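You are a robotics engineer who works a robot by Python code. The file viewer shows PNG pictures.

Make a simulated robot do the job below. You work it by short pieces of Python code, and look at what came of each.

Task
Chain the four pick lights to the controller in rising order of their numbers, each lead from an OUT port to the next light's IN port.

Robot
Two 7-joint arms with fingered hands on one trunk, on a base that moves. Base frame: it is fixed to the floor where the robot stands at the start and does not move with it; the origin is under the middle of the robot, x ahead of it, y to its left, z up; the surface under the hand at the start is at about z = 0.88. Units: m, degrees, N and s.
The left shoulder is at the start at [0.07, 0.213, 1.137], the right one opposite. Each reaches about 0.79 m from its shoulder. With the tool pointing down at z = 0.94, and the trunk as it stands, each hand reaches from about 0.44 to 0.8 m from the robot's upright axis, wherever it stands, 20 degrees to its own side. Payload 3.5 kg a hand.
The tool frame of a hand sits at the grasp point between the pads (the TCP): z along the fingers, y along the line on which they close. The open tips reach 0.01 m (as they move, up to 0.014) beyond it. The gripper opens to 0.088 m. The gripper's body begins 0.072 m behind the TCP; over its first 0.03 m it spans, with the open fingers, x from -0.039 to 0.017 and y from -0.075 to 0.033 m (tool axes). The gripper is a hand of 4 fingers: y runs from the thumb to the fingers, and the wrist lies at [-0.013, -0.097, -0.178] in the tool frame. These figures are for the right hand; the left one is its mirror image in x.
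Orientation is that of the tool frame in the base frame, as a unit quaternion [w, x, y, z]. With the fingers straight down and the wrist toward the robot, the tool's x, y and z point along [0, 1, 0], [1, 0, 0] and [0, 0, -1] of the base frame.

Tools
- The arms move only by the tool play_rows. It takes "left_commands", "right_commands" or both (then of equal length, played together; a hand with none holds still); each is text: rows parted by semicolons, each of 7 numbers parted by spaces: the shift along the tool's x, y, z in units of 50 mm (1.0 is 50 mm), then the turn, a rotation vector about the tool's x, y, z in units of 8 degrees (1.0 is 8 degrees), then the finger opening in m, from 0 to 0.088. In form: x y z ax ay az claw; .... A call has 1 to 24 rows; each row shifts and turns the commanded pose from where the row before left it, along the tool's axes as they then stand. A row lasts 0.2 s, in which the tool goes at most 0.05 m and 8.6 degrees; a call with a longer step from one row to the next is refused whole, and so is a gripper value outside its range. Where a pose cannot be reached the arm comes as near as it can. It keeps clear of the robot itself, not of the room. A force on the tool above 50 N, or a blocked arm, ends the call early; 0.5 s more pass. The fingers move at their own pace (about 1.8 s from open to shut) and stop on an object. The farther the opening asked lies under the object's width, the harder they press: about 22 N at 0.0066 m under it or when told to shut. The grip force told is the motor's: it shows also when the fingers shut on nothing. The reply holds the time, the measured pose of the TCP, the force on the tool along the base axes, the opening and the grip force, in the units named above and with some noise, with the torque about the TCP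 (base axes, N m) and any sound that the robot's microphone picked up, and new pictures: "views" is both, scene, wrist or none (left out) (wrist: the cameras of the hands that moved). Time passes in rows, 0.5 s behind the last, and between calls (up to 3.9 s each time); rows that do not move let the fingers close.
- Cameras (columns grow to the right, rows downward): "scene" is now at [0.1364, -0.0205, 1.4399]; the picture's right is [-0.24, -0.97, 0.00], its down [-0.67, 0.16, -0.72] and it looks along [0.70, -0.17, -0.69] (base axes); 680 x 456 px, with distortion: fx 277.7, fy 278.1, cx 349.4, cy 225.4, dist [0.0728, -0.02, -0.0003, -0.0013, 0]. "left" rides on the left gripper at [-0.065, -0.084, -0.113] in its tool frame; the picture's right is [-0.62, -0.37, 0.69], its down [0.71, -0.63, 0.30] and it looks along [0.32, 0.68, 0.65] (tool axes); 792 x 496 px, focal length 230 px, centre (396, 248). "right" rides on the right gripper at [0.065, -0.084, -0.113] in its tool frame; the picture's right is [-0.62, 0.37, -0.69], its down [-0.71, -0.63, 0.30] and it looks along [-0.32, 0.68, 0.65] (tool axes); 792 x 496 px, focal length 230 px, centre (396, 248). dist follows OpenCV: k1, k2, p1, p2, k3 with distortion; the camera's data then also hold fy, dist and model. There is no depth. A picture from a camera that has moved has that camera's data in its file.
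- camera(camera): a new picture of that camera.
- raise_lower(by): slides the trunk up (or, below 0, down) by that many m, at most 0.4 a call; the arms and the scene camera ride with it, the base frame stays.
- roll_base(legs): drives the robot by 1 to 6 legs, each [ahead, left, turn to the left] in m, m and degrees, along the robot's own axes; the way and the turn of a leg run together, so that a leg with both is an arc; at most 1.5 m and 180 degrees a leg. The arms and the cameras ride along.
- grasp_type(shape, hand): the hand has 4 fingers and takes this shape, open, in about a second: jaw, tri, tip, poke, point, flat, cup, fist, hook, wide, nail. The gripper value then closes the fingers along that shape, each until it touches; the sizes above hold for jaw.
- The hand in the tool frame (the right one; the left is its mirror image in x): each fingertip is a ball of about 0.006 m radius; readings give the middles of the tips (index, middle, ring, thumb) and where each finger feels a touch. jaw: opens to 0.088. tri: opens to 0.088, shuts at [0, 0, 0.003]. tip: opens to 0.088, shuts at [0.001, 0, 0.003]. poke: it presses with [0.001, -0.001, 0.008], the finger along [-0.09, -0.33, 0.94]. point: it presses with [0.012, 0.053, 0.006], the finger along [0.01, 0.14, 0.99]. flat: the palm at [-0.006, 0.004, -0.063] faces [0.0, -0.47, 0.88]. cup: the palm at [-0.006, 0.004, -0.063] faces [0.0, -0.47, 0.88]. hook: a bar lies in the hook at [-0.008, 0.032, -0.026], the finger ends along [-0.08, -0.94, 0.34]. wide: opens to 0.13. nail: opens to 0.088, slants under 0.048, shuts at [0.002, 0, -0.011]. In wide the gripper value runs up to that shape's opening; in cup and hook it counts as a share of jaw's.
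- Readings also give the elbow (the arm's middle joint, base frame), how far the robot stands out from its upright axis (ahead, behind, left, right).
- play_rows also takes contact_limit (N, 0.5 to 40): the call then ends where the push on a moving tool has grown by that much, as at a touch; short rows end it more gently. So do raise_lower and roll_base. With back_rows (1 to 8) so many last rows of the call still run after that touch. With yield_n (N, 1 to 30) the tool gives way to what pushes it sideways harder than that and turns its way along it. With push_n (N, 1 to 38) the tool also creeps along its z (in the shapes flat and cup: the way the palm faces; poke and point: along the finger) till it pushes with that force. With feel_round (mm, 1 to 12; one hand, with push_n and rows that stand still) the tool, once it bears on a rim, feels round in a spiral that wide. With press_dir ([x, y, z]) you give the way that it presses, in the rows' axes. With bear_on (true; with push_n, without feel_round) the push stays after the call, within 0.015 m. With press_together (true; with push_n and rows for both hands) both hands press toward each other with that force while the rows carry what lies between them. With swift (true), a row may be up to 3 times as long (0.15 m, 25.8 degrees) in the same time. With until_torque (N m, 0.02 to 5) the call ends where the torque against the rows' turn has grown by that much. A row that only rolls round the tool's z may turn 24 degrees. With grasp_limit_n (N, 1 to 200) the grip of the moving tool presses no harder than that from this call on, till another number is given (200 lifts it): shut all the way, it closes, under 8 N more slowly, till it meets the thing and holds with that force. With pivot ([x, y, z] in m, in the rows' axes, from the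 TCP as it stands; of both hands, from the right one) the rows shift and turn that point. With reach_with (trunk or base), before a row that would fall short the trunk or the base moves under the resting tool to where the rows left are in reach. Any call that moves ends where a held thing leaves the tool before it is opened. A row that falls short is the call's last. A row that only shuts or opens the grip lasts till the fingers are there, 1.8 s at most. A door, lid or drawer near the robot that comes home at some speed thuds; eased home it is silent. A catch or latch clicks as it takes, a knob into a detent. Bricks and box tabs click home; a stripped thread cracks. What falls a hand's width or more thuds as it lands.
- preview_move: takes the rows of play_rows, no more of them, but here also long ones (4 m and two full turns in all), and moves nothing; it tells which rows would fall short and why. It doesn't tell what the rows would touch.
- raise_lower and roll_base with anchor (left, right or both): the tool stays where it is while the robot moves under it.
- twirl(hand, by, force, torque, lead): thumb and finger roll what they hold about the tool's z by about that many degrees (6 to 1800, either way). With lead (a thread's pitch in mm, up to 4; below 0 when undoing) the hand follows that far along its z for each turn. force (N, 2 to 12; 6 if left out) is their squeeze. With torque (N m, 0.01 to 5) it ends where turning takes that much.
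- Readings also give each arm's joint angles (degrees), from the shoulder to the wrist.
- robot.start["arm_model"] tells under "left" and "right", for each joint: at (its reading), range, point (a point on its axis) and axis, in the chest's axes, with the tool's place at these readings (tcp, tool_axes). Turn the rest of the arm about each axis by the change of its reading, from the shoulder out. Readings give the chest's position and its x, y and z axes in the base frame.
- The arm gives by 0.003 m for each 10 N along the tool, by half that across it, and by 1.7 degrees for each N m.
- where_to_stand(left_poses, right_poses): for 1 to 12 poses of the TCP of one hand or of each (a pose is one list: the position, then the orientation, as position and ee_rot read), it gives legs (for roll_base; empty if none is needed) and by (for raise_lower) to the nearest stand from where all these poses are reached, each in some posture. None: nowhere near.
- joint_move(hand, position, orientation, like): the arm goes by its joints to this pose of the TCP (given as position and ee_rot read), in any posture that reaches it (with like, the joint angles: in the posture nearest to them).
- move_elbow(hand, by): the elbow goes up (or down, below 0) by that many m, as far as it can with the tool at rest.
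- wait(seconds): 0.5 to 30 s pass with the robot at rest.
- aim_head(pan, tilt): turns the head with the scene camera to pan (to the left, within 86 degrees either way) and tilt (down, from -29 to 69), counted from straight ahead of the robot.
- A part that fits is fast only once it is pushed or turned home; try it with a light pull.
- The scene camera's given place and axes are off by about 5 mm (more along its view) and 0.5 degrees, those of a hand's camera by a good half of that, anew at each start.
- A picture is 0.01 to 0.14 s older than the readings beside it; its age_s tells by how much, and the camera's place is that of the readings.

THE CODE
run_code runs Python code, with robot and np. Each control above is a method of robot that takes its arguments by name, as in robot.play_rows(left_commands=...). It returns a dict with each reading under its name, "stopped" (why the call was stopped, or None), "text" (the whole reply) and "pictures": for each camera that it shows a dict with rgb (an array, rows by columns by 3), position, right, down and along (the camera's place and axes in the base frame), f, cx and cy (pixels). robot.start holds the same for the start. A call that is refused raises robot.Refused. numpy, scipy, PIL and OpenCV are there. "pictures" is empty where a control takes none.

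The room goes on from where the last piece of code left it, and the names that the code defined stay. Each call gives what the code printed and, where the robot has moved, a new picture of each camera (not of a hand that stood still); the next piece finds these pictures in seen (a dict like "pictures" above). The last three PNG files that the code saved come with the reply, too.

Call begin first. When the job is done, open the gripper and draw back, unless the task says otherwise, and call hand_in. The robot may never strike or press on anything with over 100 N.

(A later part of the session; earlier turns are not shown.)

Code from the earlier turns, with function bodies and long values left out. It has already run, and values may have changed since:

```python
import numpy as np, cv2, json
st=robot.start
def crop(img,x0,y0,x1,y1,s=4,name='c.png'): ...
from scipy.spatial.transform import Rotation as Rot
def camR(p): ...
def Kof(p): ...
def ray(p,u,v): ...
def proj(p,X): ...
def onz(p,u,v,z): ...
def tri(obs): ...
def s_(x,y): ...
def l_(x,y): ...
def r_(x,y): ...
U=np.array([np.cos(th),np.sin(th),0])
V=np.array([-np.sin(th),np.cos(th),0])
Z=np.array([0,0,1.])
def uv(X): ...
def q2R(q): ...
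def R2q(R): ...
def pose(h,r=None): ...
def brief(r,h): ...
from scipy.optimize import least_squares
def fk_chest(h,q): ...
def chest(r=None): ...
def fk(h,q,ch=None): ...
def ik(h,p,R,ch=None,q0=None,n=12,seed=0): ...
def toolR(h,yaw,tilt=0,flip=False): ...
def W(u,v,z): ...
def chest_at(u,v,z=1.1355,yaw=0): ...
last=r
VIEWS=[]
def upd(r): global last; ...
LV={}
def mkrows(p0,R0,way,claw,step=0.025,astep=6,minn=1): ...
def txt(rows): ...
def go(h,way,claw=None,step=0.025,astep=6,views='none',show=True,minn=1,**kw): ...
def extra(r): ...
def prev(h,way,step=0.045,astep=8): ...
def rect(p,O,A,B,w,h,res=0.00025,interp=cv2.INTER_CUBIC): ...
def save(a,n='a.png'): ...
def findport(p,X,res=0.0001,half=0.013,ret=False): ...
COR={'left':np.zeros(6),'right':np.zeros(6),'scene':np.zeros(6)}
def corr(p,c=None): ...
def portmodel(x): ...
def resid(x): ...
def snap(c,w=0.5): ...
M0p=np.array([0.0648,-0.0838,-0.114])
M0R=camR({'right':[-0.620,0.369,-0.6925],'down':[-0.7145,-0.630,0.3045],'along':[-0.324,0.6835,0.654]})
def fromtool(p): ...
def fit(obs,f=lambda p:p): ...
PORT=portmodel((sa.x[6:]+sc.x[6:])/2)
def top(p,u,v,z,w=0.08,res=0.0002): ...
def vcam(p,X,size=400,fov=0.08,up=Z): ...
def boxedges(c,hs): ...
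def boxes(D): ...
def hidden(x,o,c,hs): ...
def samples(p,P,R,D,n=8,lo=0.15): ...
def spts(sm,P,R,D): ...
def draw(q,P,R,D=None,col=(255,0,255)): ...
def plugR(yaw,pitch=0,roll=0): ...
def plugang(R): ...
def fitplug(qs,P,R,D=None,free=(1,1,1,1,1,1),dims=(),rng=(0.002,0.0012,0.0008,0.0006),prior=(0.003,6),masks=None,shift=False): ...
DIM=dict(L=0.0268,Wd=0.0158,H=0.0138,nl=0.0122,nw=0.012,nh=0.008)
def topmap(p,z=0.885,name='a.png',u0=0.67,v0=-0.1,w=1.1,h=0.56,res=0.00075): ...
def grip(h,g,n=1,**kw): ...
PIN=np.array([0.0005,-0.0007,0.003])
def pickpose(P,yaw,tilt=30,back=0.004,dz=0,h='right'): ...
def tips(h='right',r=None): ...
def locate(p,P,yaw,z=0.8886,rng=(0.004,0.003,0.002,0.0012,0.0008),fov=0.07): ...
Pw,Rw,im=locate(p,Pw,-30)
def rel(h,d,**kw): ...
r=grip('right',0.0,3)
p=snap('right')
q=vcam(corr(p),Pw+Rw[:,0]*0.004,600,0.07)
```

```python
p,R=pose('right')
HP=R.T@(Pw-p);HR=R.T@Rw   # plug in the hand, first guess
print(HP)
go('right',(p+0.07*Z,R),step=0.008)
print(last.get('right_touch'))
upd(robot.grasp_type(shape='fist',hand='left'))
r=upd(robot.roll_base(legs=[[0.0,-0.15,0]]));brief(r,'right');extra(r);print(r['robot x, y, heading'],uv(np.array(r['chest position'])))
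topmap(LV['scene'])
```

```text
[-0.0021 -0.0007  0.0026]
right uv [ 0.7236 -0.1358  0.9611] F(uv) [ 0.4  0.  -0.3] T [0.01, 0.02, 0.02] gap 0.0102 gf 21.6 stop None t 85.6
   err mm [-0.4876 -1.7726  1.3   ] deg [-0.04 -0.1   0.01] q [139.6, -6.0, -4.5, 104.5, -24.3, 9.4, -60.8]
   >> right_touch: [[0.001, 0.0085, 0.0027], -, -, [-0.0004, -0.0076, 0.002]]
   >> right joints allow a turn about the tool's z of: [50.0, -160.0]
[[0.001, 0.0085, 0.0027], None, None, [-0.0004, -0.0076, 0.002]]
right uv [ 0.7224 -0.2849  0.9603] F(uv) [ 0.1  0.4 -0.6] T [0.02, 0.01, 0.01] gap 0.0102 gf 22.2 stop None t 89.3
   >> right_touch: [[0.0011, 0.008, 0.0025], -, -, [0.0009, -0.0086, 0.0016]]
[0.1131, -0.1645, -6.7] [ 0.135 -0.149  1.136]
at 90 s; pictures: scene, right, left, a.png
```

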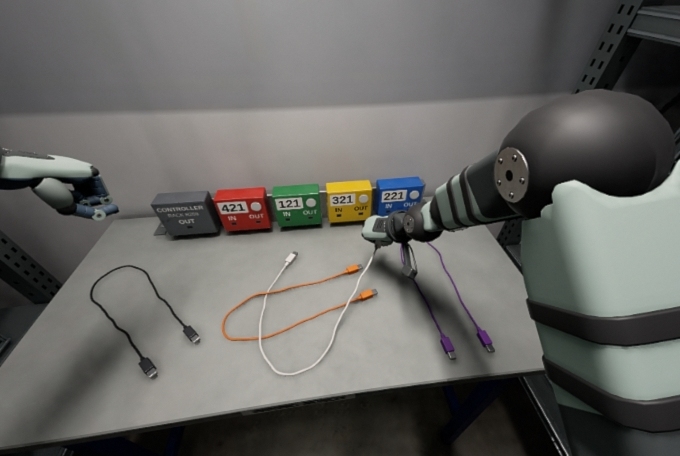

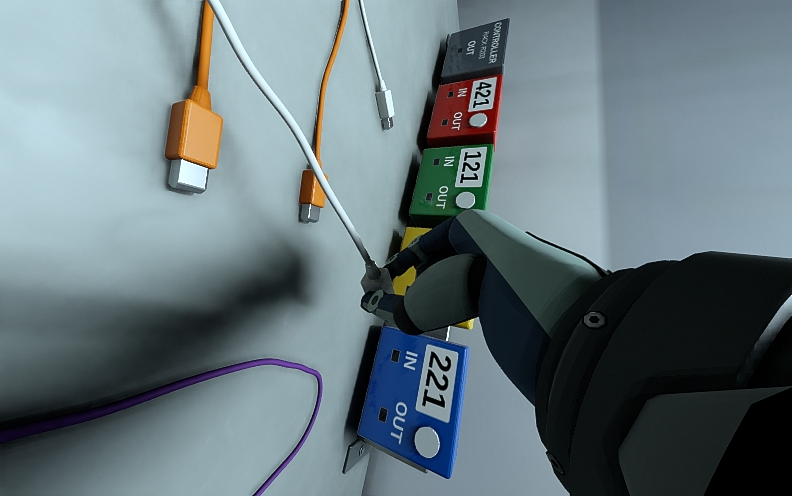

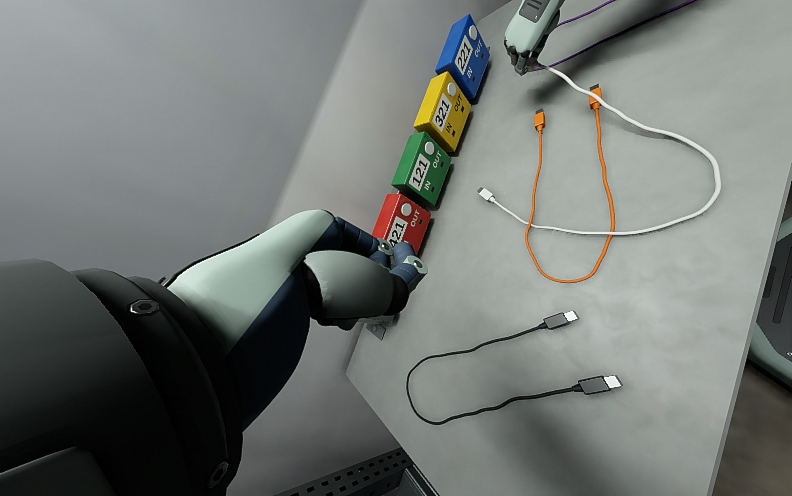

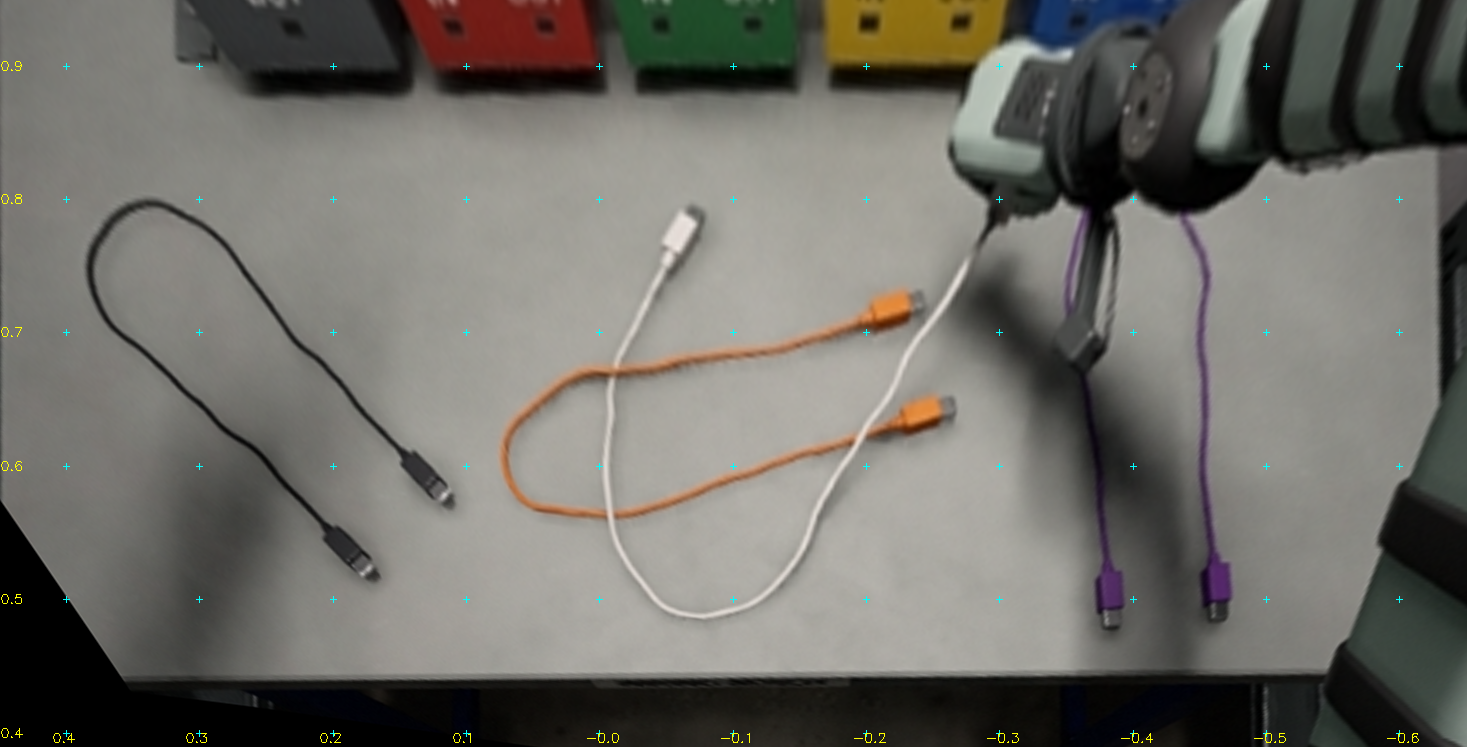

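```python
go('right',(W(0.74,-0.35,0.97),toolR('right',0,30)),step=0.012,astep=4)
calL=[]
for (u,v,z,yaw,tilt) in [(0.72,0.10,1.08,60,10),(0.78,0.08,0.99,90,10),(0.78,0.0,0.97,70,0),(0.78,-0.02,1.04,115,0),(0.78,-0.04,0.97,50,25),(0.78,-0.08,0.97,20,0),(0.79,-0.10,0.98,20,35),(0.78,-0.14,0.98,0,25)]:
    go('left',(W(u,v,z),toolR('left',yaw,tilt)),show=False);p=snap('left',1.0);calL.append(p['idx'])
    print(uv(p['tp']),last['stopped'],p['tR'].T@(p['position']-p['tp']),last['left_joint angles'])
    if last['stopped']: break
ims=[rect(corr(VIEWS[i]),W(0.875,-0.10,0.95),-V,-Z,0.72,0.13,0.0005) for i in calL]
save(np.vstack(ims[:4]),'a.png');save(np.vstack(ims[4:]),'b.png')
```

```text
right uv [ 0.7413 -0.3502  0.9697] F(uv) [ 0.6  0.3 -0.7] T [0.0, -0.01, -0.04] gap 0.0103 gf 22.1 stop None t 92.5
   err mm [ 1.3003 -0.1683 -0.3   ] deg [-0.06 -0.07  0.1 ] q [129.7, 11.6, -13.4, 82.8, -50.5, -19.0, -88.0]
   >> right_touch: [[0.0012, 0.0078, 0.0042], -, -, [0.0018, -0.0085, 0.002]]
   >> right joints allow a turn about the tool's z of: [290.0, -120.0]
[0.7201 0.0994 1.081 ] None [-0.067  -0.0841 -0.1114] [139.6, 40.0, 47.6, 90.0, 47.3, -16.3, -69.0]
[0.7796 0.0795 0.9895] None [-0.0654 -0.0844 -0.1125] [122.6, 23.7, 48.2, 77.0, 52.7, -0.2, -39.6]
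[0.7801 0.0011 0.9706] None [-0.0648 -0.0864 -0.113 ] [118.2, 25.0, 51.3, 76.9, 38.0, -8.7, -50.3]
[ 0.7795 -0.0211  1.0403] None [-0.0631 -0.0851 -0.1137] [122.0, 5.2, 56.2, 61.2, 70.9, -6.2, -11.3]
[ 0.7804 -0.038   0.9683] None [-0.0666 -0.0849 -0.1145] [123.1, 14.1, 43.2, 84.7, 33.3, 3.8, -64.2]
[ 0.7792 -0.0803  0.9712] None [-0.0659 -0.0854 -0.1131] [110.7, 10.9, 44.4, 50.3, 17.5, -49.8, -82.3]
[ 0.7902 -0.1008  0.9792] None [-0.066  -0.0862 -0.1126] [121.5, 14.4, 42.2, 83.6, 14.9, -0.9, -92.3]
[ 0.7796 -0.1384  0.9794] None [-0.0657 -0.0833 -0.1138] [116.7, 10.7, 42.9, 67.8, 7.2, -29.6, -100.8]
at 116 s; pictures: scene, right, left, a.png, b.png
```

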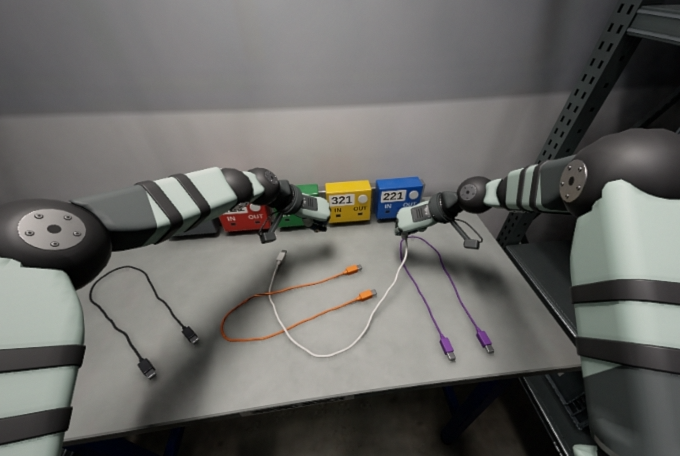

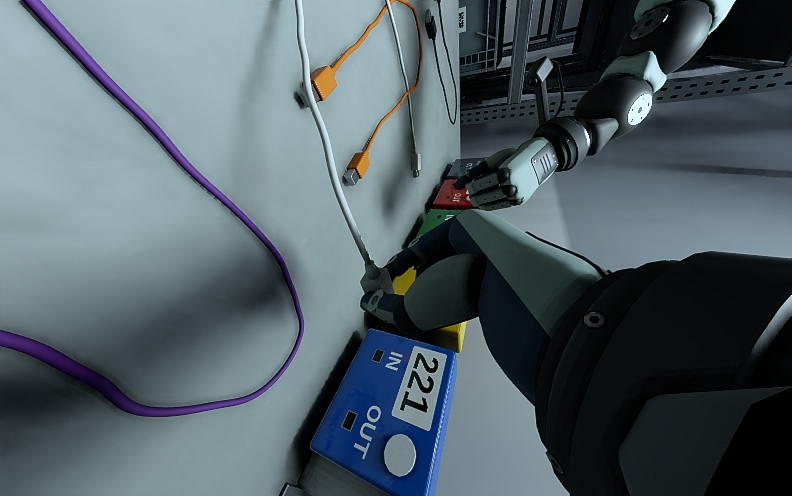

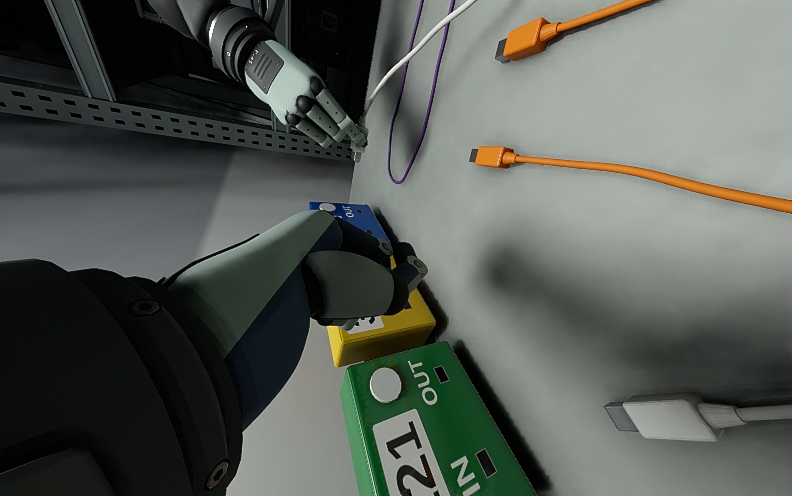

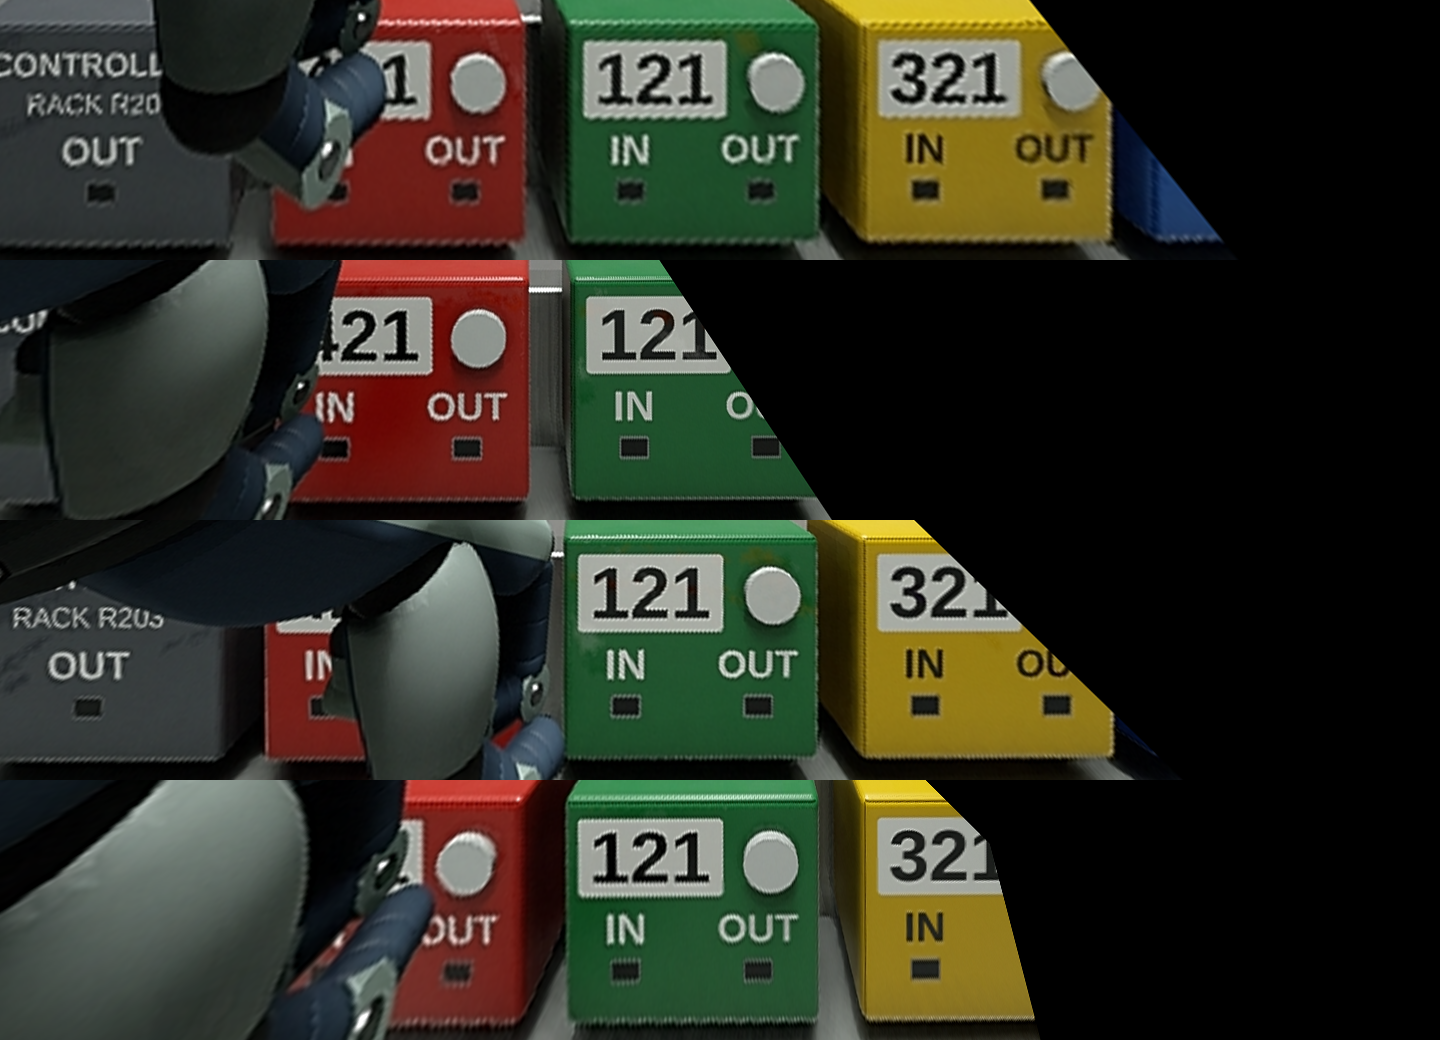

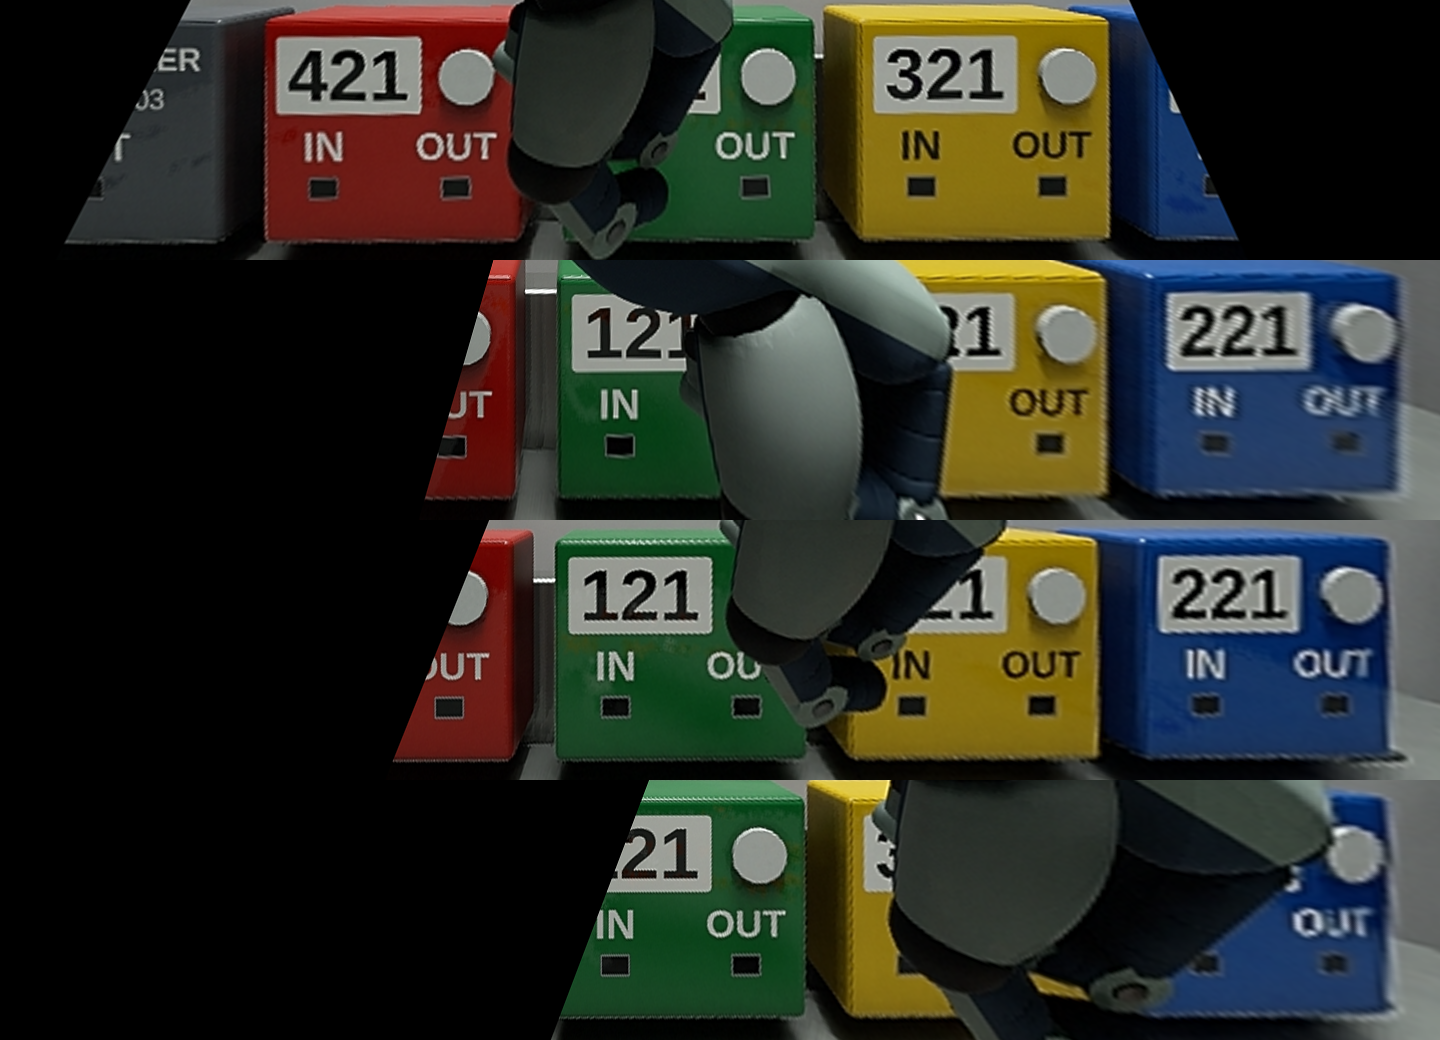

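```python
seedsL={0:{'ctl':(100,192),'421out':(465,191),'121in':(630,191),'121out':(761,190),'321in':(925,190),'321out':(1055,189)},
1:{'421out':(467,188),'121in':(634,187)},
2:{'ctl':(88,187),'121in':(625,186),'121out':(758,186),'321in':(925,185),'321out':(1057,185)},
3:{'421out':(457,191),'121in':(625,190),'121out':(758,189),'321in':(925,189)},
4:{'421in':(323,188),'421out':(456,187),'121out':(755,186),'321in':(921,186),'321out':(1052,186)},
5:{'121in':(620,185),'321out':(1049,183),'221in':(1214,182)},
6:{'421out':(449,187),'121in':(615,186),'121out':(746,186),'321in':(912,186),'321out':(1042,185),'221in':(1206,184)},
7:{'121in':(615,185),'121out':(746,185)}}
OBSL=[]
for j,d in seedsL.items():
    p=VIEWS[calL[j]]
    for k,(x,y) in d.items():
        X=W(0.875,-0.10-(x-719.5)*0.0005,0.95-(y-129.5)*0.0005)
        OBSL.append((calL[j],k,proj(p,findport(p,X))))
def fitL(obs,freeport=True):
    def resid(x):
        r=[]
        for i,k,px in obs: r+=list((proj(corr(VIEWS[i],x[:6]),PORT[k]+W(*x[6:9])+(x[9]*V if k=='ctl' else 0))-px)/0.4)
        return np.r_[r,x[:3]/0.006,x[3:6]/0.008,x[6:9]/(0.01 if freeport else 0.0003),x[9]/0.01]
    s=least_squares(resid,np.zeros(10),x_scale=0.001);cov=np.linalg.inv(s.jac.T@s.jac)
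    print(s.x,np.sqrt(np.diag(cov)),np.std(s.fun)*0.4,sep='\n');return s
s1=fitL(OBSL);COR['left']=s1.x[:6]
OBSL=[(i,k,proj(corr(VIEWS[i]),findport(corr(VIEWS[i]),PORT[k]+W(*s1.x[6:9])))) for i,k,_ in OBSL]
s1=fitL(OBSL);s2=fitL(OBSL,False)
p=corr(snap('right'))
for k in ('221in','221out'): print(k,uv(findport(p,PORT[k])-PORT[k]))
```

```text
[-0.0028  0.0008  0.0047 -0.0017 -0.0035  0.0003 -0.002   0.0015 -0.0038  0.0009]
[0.0006 0.0003 0.0003 0.0011 0.0013 0.0006 0.0002 0.0002 0.0005 0.0005]
0.584295248917848
[-0.0019  0.0007  0.005  -0.0026 -0.0007 -0.0006 -0.0019  0.0011 -0.0041  0.0009]
[0.0006 0.0003 0.0003 0.0011 0.0013 0.0006 0.0002 0.0002 0.0005 0.0005]
0.5244599913335259
[-0.0051  0.0003  0.0035 -0.0022 -0.0045 -0.0005 -0.0017  0.0011 -0.0015  0.0012]
[0.0004 0.0003 0.0002 0.0011 0.0013 0.0006 0.0002 0.0001 0.0003 0.0005]
0.7198138161754079
221in [0.     0.001  0.0003]
221out [-0.      0.0011  0.0006]
at 117 s; pictures: scene
```

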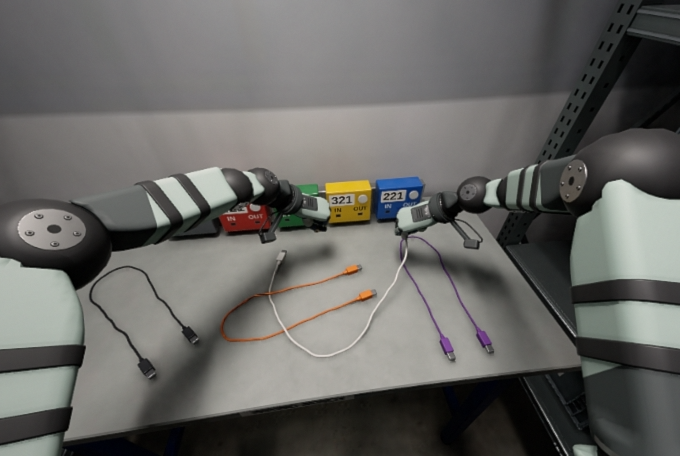

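```python
COR['left']=s1.x[:6];SH={'left':-W(*s1.x[6:9]),'right':np.zeros(3),'scene':np.zeros(3)}
_corr0=corr
def corr(p,c=None):
    c_=COR[p['cam']] if c is None else c
    Rc=camR(p);q=dict(p)
    q['position']=np.array(p['position'])+Rc.T@c_[:3]+SH[p['cam']]+p.get('sh',0)
    q['right'],q['down'],q['along']=Rot.from_rotvec(c_[3:]).as_matrix()@Rc
    return q
mir=np.array([-1,1,1])
def handpts(h,fist=False):
    P=[];zt=-0.01 if fist else 0.008
    for x in (-0.039,-0.01,0.022):
        for y in (-0.045,0,0.037):
            for z in (-0.109,-0.07,-0.04,-0.02 if x<-0.02 else zt): P.append((x,y,z,0.004))
    P+=[(-0.013,-0.097,-0.178,0.05),(-0.013,-0.06,-0.13,0.04),(0.065,-0.084,-0.113,0.028),(0.04,-0.09,-0.14,0.025)]
    P=np.array(P)
    if h=='left': P[:,0]*=-1
    return P
HL=handpts('left',True);HRp=handpts('right')
maskL=np.zeros((496,792),np.uint8)
cv2.fillPoly(maskL,[np.array([(0,255),(160,262),(300,205),(335,205),(420,238),(432,275),(400,320),(320,335),(250,430),(245,496),(0,496)])],1)
maskL=cv2.dilate(maskL,np.ones((31,31)))
MLp=M0p*mir;MLR=camR(st['pictures']['left'])@pose('left',st)[1]
T=PORT['221in'];Rr=toolR('right',0,30);pr_=T-0.021*U
RP=np.vstack([pr_+HRp[:,:3]@Rr.T,pr_-0.04*U+HRp[:,:3]@Rr.T]);RPr=np.r_[HRp[:,3],HRp[:,3]]
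rng=np.random.default_rng(0);res=[]
for it in range(60000):
    yaw,tilt,roll=rng.uniform(-70,60),rng.uniform(-10,90),rng.uniform(-50,50)
    R=toolR('left',yaw,tilt);a=np.radians(yaw);R=Rot.from_rotvec((np.cos(a)*U+np.sin(a)*V)*np.radians(roll)).as_matrix()@R
    az,el,d=np.radians(rng.uniform(42,70)),np.radians(rng.uniform(0,30)),rng.uniform(0.1,0.26)
    C=T+d*(np.cos(el)*(-np.cos(az)*U+np.sin(az)*V)+np.sin(el)*Z)
    ok=True
    for X in (T+0.012*U,T-0.05*U):
        c=MLR@R.T@(X-C)
        if c[2]<0.02: ok=False;break
        x,y=396+230*c[0]/c[2],248+230*c[1]/c[2]
        if not(15<x<777 and 15<y<481) or maskL[int(y),int(x)]: ok=False;break
    if not ok: continue
    p=C-R@MLp;Q=p+HL[:,:3]@R.T;Qu=uv(Q)
    dbox=np.hypot(np.maximum(0.868-Qu[:,0],0),np.maximum(Qu[:,2]-1.015,0))-HL[:,3]
    if dbox.min()<0.02 or (Qu[:,2]-HL[:,3]).min()<0.935: continue
    if (np.linalg.norm(Q[:,None]-RP[None],axis=2)-HL[:,3,None]-RPr[None]).min()<0.03: continue
    c=MLR@R.T@(T-C)
    res.append((c[2]/230*1000,yaw,tilt,roll,np.degrees(az),np.degrees(el),d,*uv(p-T)))
res=np.array(sorted(res));print(len(res));print(res[:25].round(3))
```

```text
220
[[  0.5   -37.782  89.721 -37.317  48.65   14.612   0.223  -0.069   0.07    0.158]
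 [  0.5   -39.329  86.057 -18.744  65.653  28.736   0.224  -0.028   0.057   0.188]
 [  0.506 -41.817  85.201 -17.201  66.186  28.484   0.219  -0.031   0.049   0.182]
 [  0.512 -25.546  83.027 -39.484  52.012  17.017   0.208  -0.027   0.075   0.153]
 [  0.517 -41.635  70.961 -44.928  65.076  22.713   0.215  -0.015   0.063   0.159]
 [  0.519 -51.843  62.924 -37.765  58.598  29.931   0.25   -0.081   0.044   0.181]
 [  0.528 -28.724  64.442 -42.941  66.379  26.71    0.213   0.012   0.063   0.159]
 [  0.542 -69.595  80.263 -34.422  66.935  16.526   0.255  -0.094   0.094   0.157]
 [  0.543 -59.896  66.826 -35.961  65.259  23.432   0.233  -0.075   0.052   0.154]
 [  0.543 -14.401  64.406 -36.934  57.518  28.726   0.212   0.011   0.065   0.16 ]
 [  0.547 -38.092  72.819 -32.544  66.206  28.187   0.228  -0.014   0.061   0.177]
 [  0.547 -28.763  78.259 -33.86   65.799  20.437   0.209   0.007   0.077   0.153]
 [  0.55  -37.463  77.485 -43.786  60.785  17.457   0.218  -0.023   0.078   0.151]
 [  0.551 -34.34   87.311 -14.195  64.712  25.388   0.213  -0.023   0.053   0.169]
 [  0.556 -51.36   85.275 -40.098  46.66   11.29    0.252  -0.118   0.069   0.146]
 [  0.556 -54.734  77.674 -27.401  60.655  23.065   0.25   -0.087   0.066   0.171]
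 [  0.559 -54.191  79.627 -10.454  53.092  20.728   0.243  -0.124   0.038   0.144]
 [  0.559 -10.774  77.856 -37.874  50.398  21.008   0.229  -0.021   0.1     0.165]
 [  0.561 -30.662  72.073 -47.254  56.278  19.703   0.225  -0.026   0.078   0.155]
 [  0.561 -40.848  69.078 -30.904  67.824  29.438   0.223  -0.016   0.048   0.17 ]
 [  0.562 -39.406  84.709 -44.619  57.933  12.403   0.223  -0.037   0.092   0.145]
 [  0.563 -44.063  84.211 -13.489  44.954  18.873   0.248  -0.128   0.033   0.151]
 [  0.563 -53.611  84.835 -26.196  56.397  15.038   0.241  -0.099   0.067   0.148]
 [  0.564 -51.98   69.502 -32.003  68.679  28.107   0.236  -0.043   0.055   0.173]
 [  0.567 -51.83   70.448 -43.939  54.455  19.812   0.253  -0.093   0.064   0.16 ]]
at 117 s; pictures: none, as the robot has not moved
```

```python
def held(p=None):
    tp,tR=(p['tp'],p['tR']) if p else pose('right')
    return tp+tR@HP,tR@HR
def gam(im,g=0.6): return (255*(np.asarray(im)/255.)**g).astype(np.uint8)
go('right',(W(0.70,-0.36,0.97),toolR('right',0,30)),step=0.012,show=False)
go('left',(W(0.815,-0.28,0.965),toolR('left',0,25)),step=0.015)
pl=snap('left');pr=snap('right',0)
P,R=held()
ql=vcam(corr(pl),P+R[:,0]*0.004,600,0.07);qr=vcam(corr(pr),P,600,0.06)
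ql['rgb']=gam(ql['rgb']);qr['rgb']=gam(qr['rgb'],0.5)
save(np.vstack([np.hstack([ql['rgb'],draw(ql,P,R)]),np.hstack([qr['rgb'],draw(qr,P,R)])]))
```

```text
left uv [ 0.813  -0.2673  0.9678] F(uv) [ 0.5 -1.5  0.1] T [0.01, -0.03, 0.0] gap 0.0 gf 0.1 stop None t 121.1
   err mm [-1.9631 12.6918  2.8   ] deg [0.1  0.01 0.21] q [97.2, -19.4, 33.6, 15.6, 1.5, -48.8, -85.8]
   >> left hand out of reach, approached as far as the arm can: row 10 (row 10: the arm is stretched; short by 0.015 m and 0.0 degrees)
   >> right_touch: [[0.0005, 0.0079, 0.0033], -, -, [0.0016, -0.0075, 0.0021]]
   >> left joints allow a turn about the tool's z of: [0.0, -110.0]
at 122 s; pictures: scene, right, left, a.png
```

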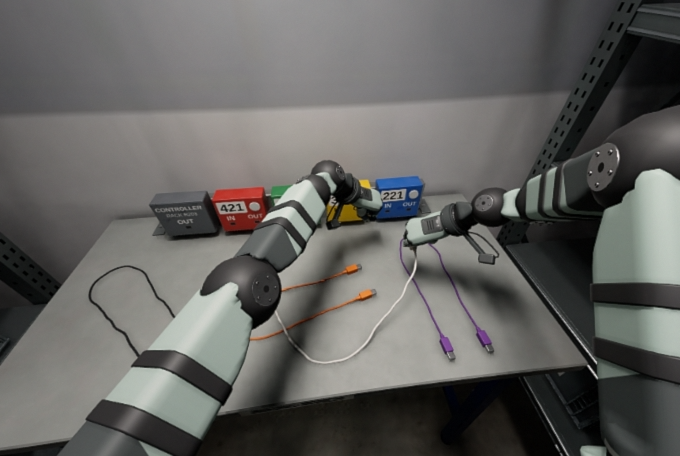

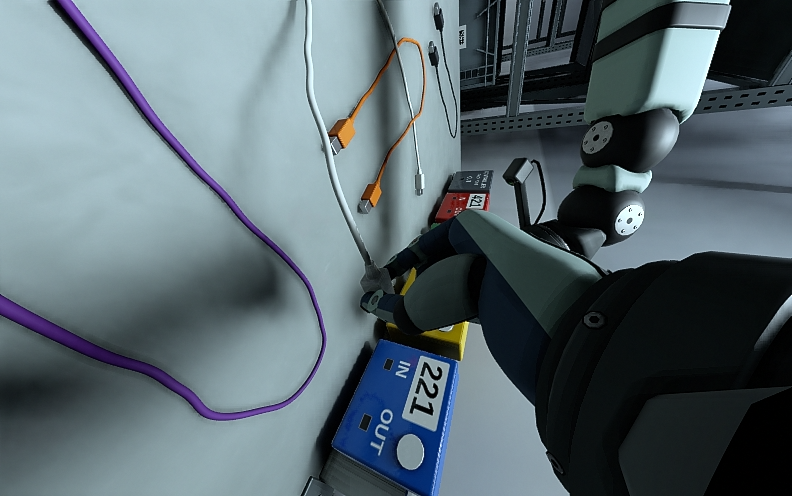

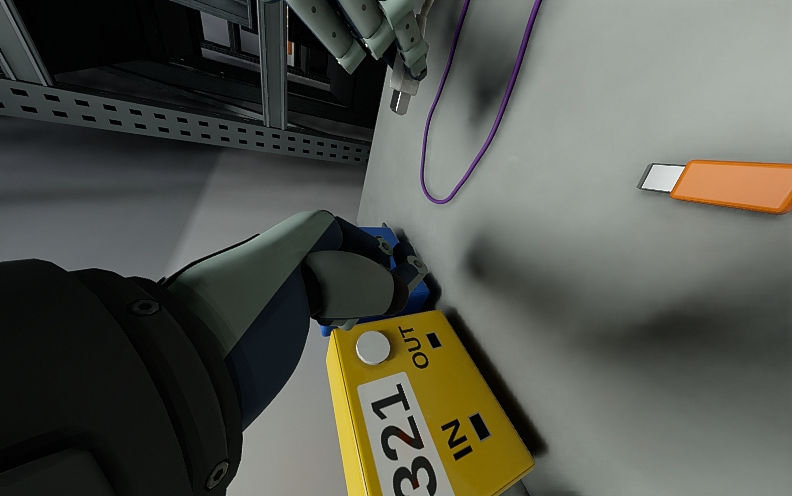

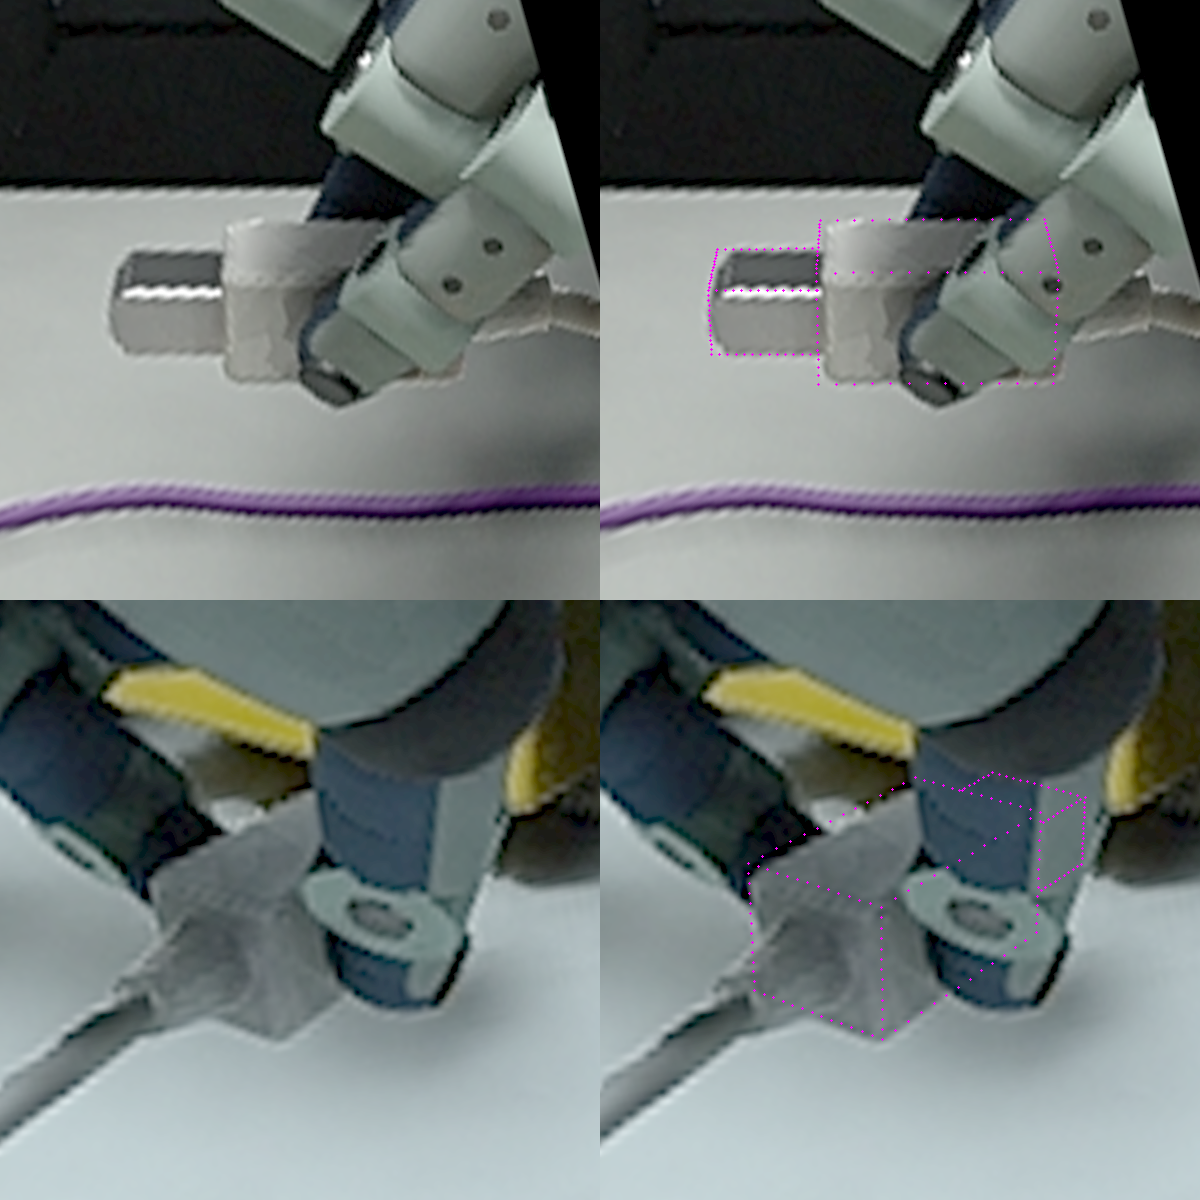

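```python
NOSE=DIM['L']/2+DIM['nl']
def at_port(k,gap,dv=0,dz=0,pitch=0,yaw=0,roll=0):
    Rp=plugR(yaw,pitch,roll);P=PORT[k]-gap*U+dv*V+dz*Z-Rp[:,0]*NOSE
    R=Rp@HR.T;return P-R@HP,R
go('left',(W(0.81,-0.215,0.965),toolR('left',18,30)),step=0.015)
go('right',at_port('221in',0.04,dz=0.01),step=0.012,show=False)
p=corr(snap('right'))
for k in ('221in','221out'): print(k,uv(findport(p,PORT[k])-PORT[k]))
go('right',at_port('221in',0.005),step=0.006)
def portbox(q,im,X,col=(0,255,0)):
    c=[X+a*0.0064*V+b*0.0044*Z for a,b in ((1,1),(1,-1),(-1,-1),(-1,1))]
    for i in range(4):
        for t in np.linspace(0,1,8):
            x,y=proj(q,c[i]*(1-t)+c[(i+1)%4]*t);cv2.circle(im,(int(round(x)),int(round(y))),1,col,-1)
    return im
def look(k,fov=0.06,name='a.png'):
    pl=snap('left');pr=snap('right',0);P,R=held();rows=[]
    for p in (pl,pr):
        q=vcam(corr(p),PORT[k]-0.012*U,600,fov);q['rgb']=gam(q['rgb'],0.6)
        rows.append(np.hstack([q['rgb'],portbox(q,draw(q,P,R),PORT[k])]))
    save(np.vstack(rows),name);print('nose - port (mm)',uv(P+R[:,0]*NOSE-PORT[k])*1000,plugang(R))
    return pl,pr
pl,pr=look('221in')
```

```text
left uv [ 0.808  -0.2155  0.9659] F(uv) [-0.1 -0.1  0.5] T [0.0, 0.0, -0.03] gap 0.0 gf 0.0 stop None t 123.0
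   err mm [-2.01   -0.5374  0.9   ] deg [-0.28  0.17 -0.26] q [114.0, -6.2, 41.3, 58.5, 14.6, -14.0, -81.9]
   >> right_touch: [[0.001, 0.0077, 0.0031], -, -, [0.0007, -0.0083, 0.0026]]
   >> left joints allow a turn about the tool's z of: [30.0, -110.0]
221in [-0.     -0.0005 -0.0002]
221out [ 0.     -0.0004 -0.    ]
right uv [ 0.8404 -0.3421  0.9305] F(uv) [ 0.3  0.  -0.5] T [0.02, 0.02, -0.02] gap 0.0101 gf 22.3 stop None t 128.9
   err mm [-1.2783 -0.5231  0.4531] deg [-0.13  0.18 -0.12] q [100.3, 15.7, 8.1, 31.9, -45.8, -41.1, -76.6]
   >> right_touch: [[0.0013, 0.0076, 0.0031], -, -, [0.0001, -0.0085, 0.0023]]
   >> right joints allow a turn about the tool's z of: [150.0, -10.0]
nose - port (mm) [-6.0984 -0.5013  0.567 ] [-0.203  -0.1723 -0.0104]
at 129 s; pictures: scene, right, left, a.png
```

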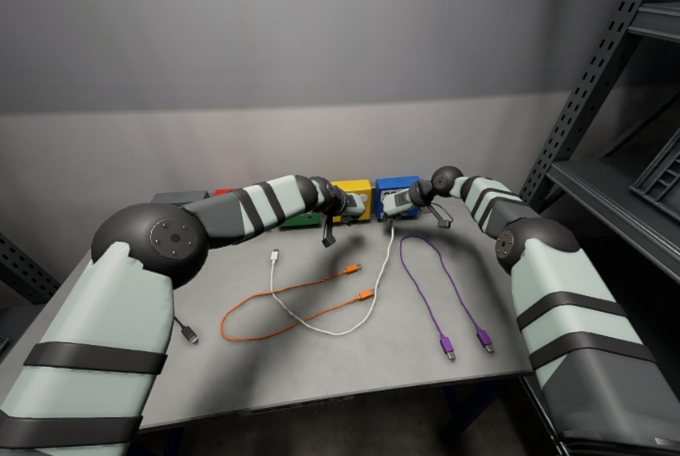

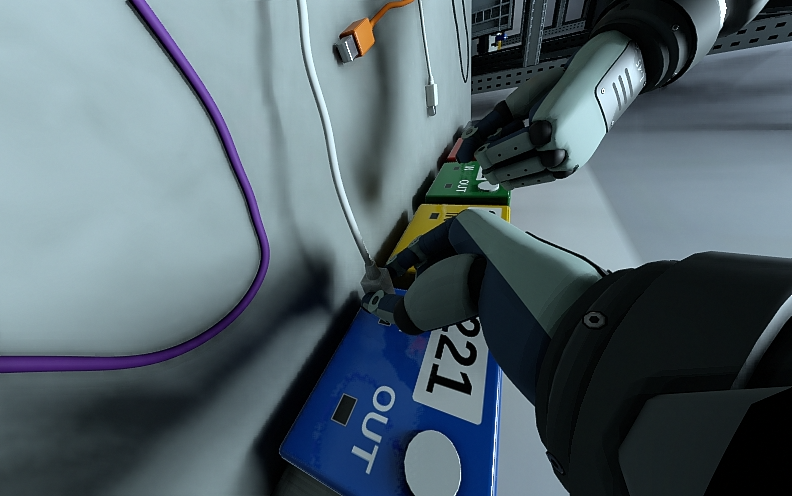

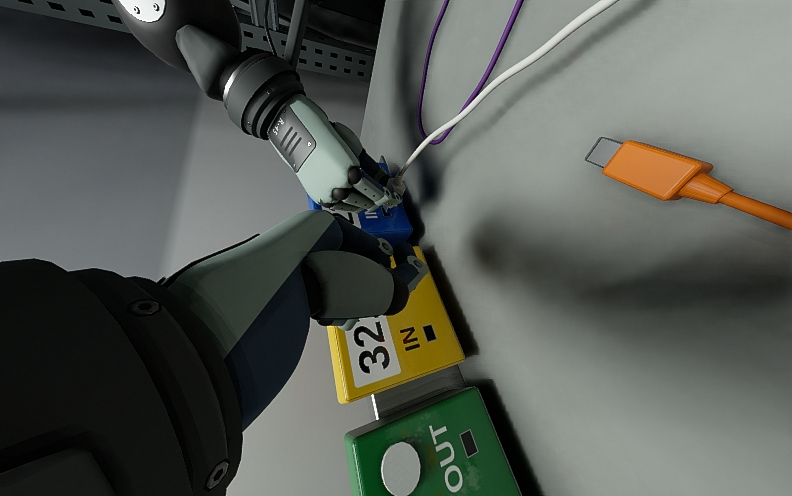

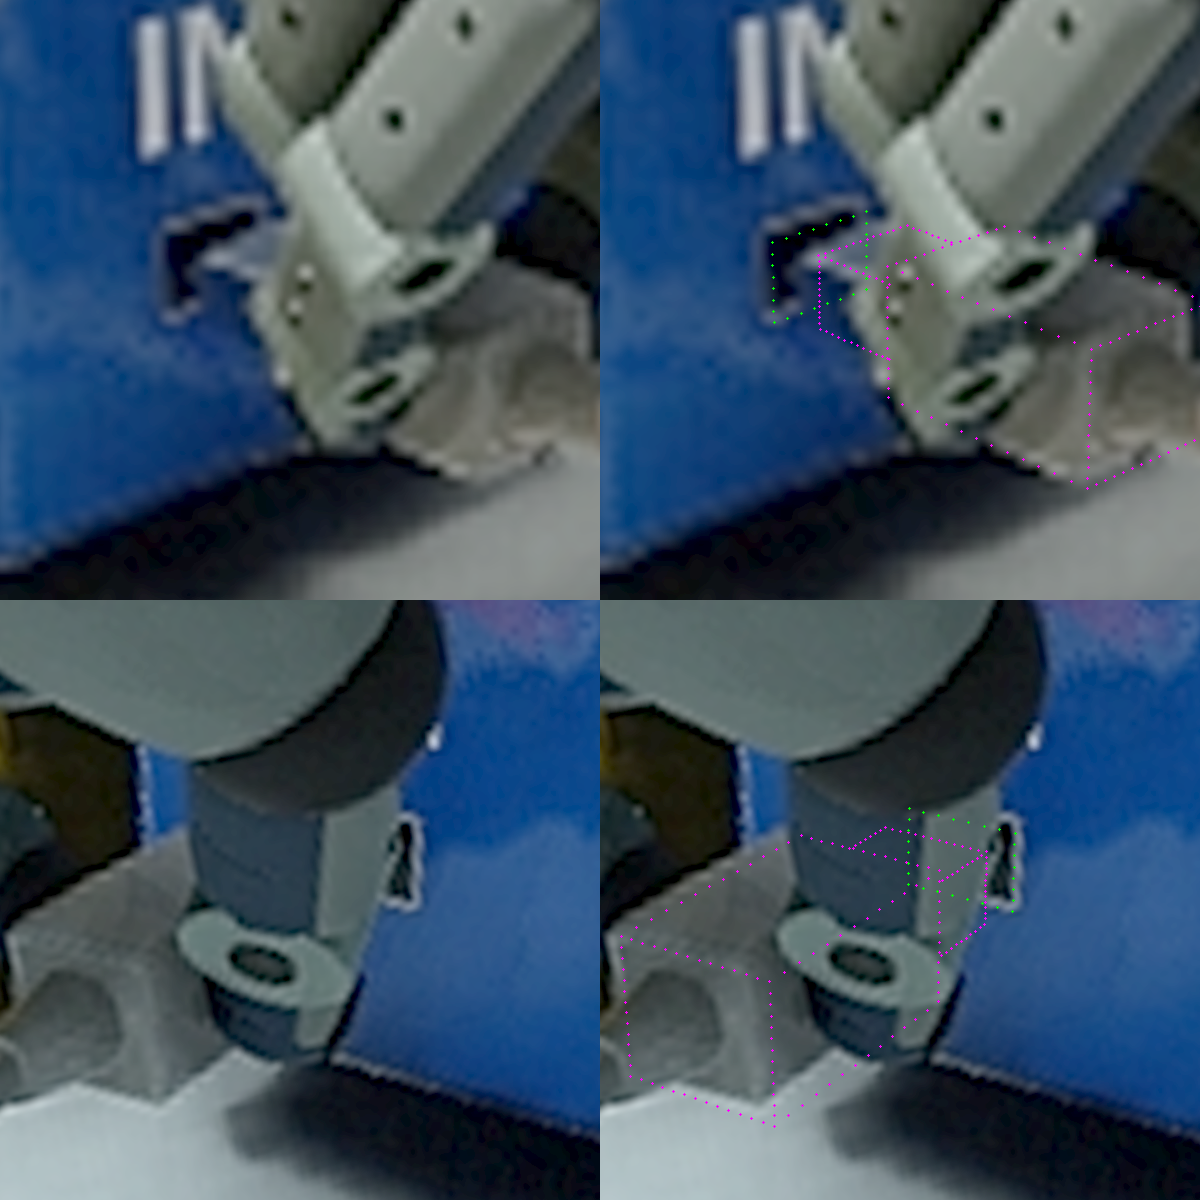

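```python
def camtool(p):
    tR=camR(p).T@M0R;return np.array(p['position'])-tR@M0p,tR
for i in range(4):
    p=snap('right');a,b=camtool(p)
    print(uv(p['tp']),uv(a-p['tp'])*1000,np.degrees(Rot.from_matrix(b@p['tR'].T).as_rotvec()).round(2),uv(findport(corr(p),PORT['221out'])-PORT['221out'])*1000)
rs=[p for p in VIEWS if p['cam']=='right'][-12:]
t=[]
for p in rs:
    a,b=camtool(p);print(p.get('idx'),uv(p['tp']),uv(a-p['tp'])*1000)
    t.append(gam(cv2.resize(p['rgb'][250:330,345:425],(400,400),interpolation=cv2.INTER_CUBIC),0.5))
save(np.vstack([np.hstack(t[i:i+4]) for i in (0,4,8)]))
```

```text
[ 0.8405 -0.3422  0.9307] [0.6603 0.0432 1.3144] [-0.02 -0.07 -0.03] [0.   0.05 1.15]
[ 0.8405 -0.3422  0.9307] [0.6603 0.0432 1.3144] [-0.02 -0.07 -0.03] [0.   0.05 1.15]
[ 0.8405 -0.3422  0.9307] [0.6552 0.0523 1.3172] [-0.02 -0.07 -0.03] [0.   0.05 1.05]
[ 0.8405 -0.3421  0.9307] [ 0.6719 -0.0477  1.324 ] [-0.02 -0.07 -0.02] [0.   0.05 1.15]
21 [ 0.7196 -0.1439  1.0007] [ 0.913  -1.8758  0.0532]
22 [ 0.7196 -0.1439  1.0008] [ 0.913  -1.8758 -0.0468]
23 [ 0.7243 -0.1339  0.9209] [ 0.5253 -0.8317  0.973 ]
24 [ 0.7241 -0.134   0.8898] [ 1.3127 -0.0597  0.4302]
34 [ 0.741  -0.3496  0.9699] [ 0.2907  0.6692 -0.2581]
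36 [ 0.6995 -0.3584  0.9705] [ 0.7004 -1.5887 -0.366 ]
37 [ 0.8071 -0.3428  0.9386] [ 0.2767 -0.7633  0.1269]
39 [ 0.8405 -0.342   0.9307] [ 0.5511 -0.0407  1.3116]
40 [ 0.8405 -0.3422  0.9307] [0.6603 0.0432 1.3144]
41 [ 0.8405 -0.3422  0.9307] [0.6603 0.0432 1.3144]
42 [ 0.8405 -0.3422  0.9307] [0.6552 0.0523 1.3172]
43 [ 0.8405 -0.3421  0.9307] [ 0.6719 -0.0477  1.324 ]
at 131 s; pictures: scene, a.png
```

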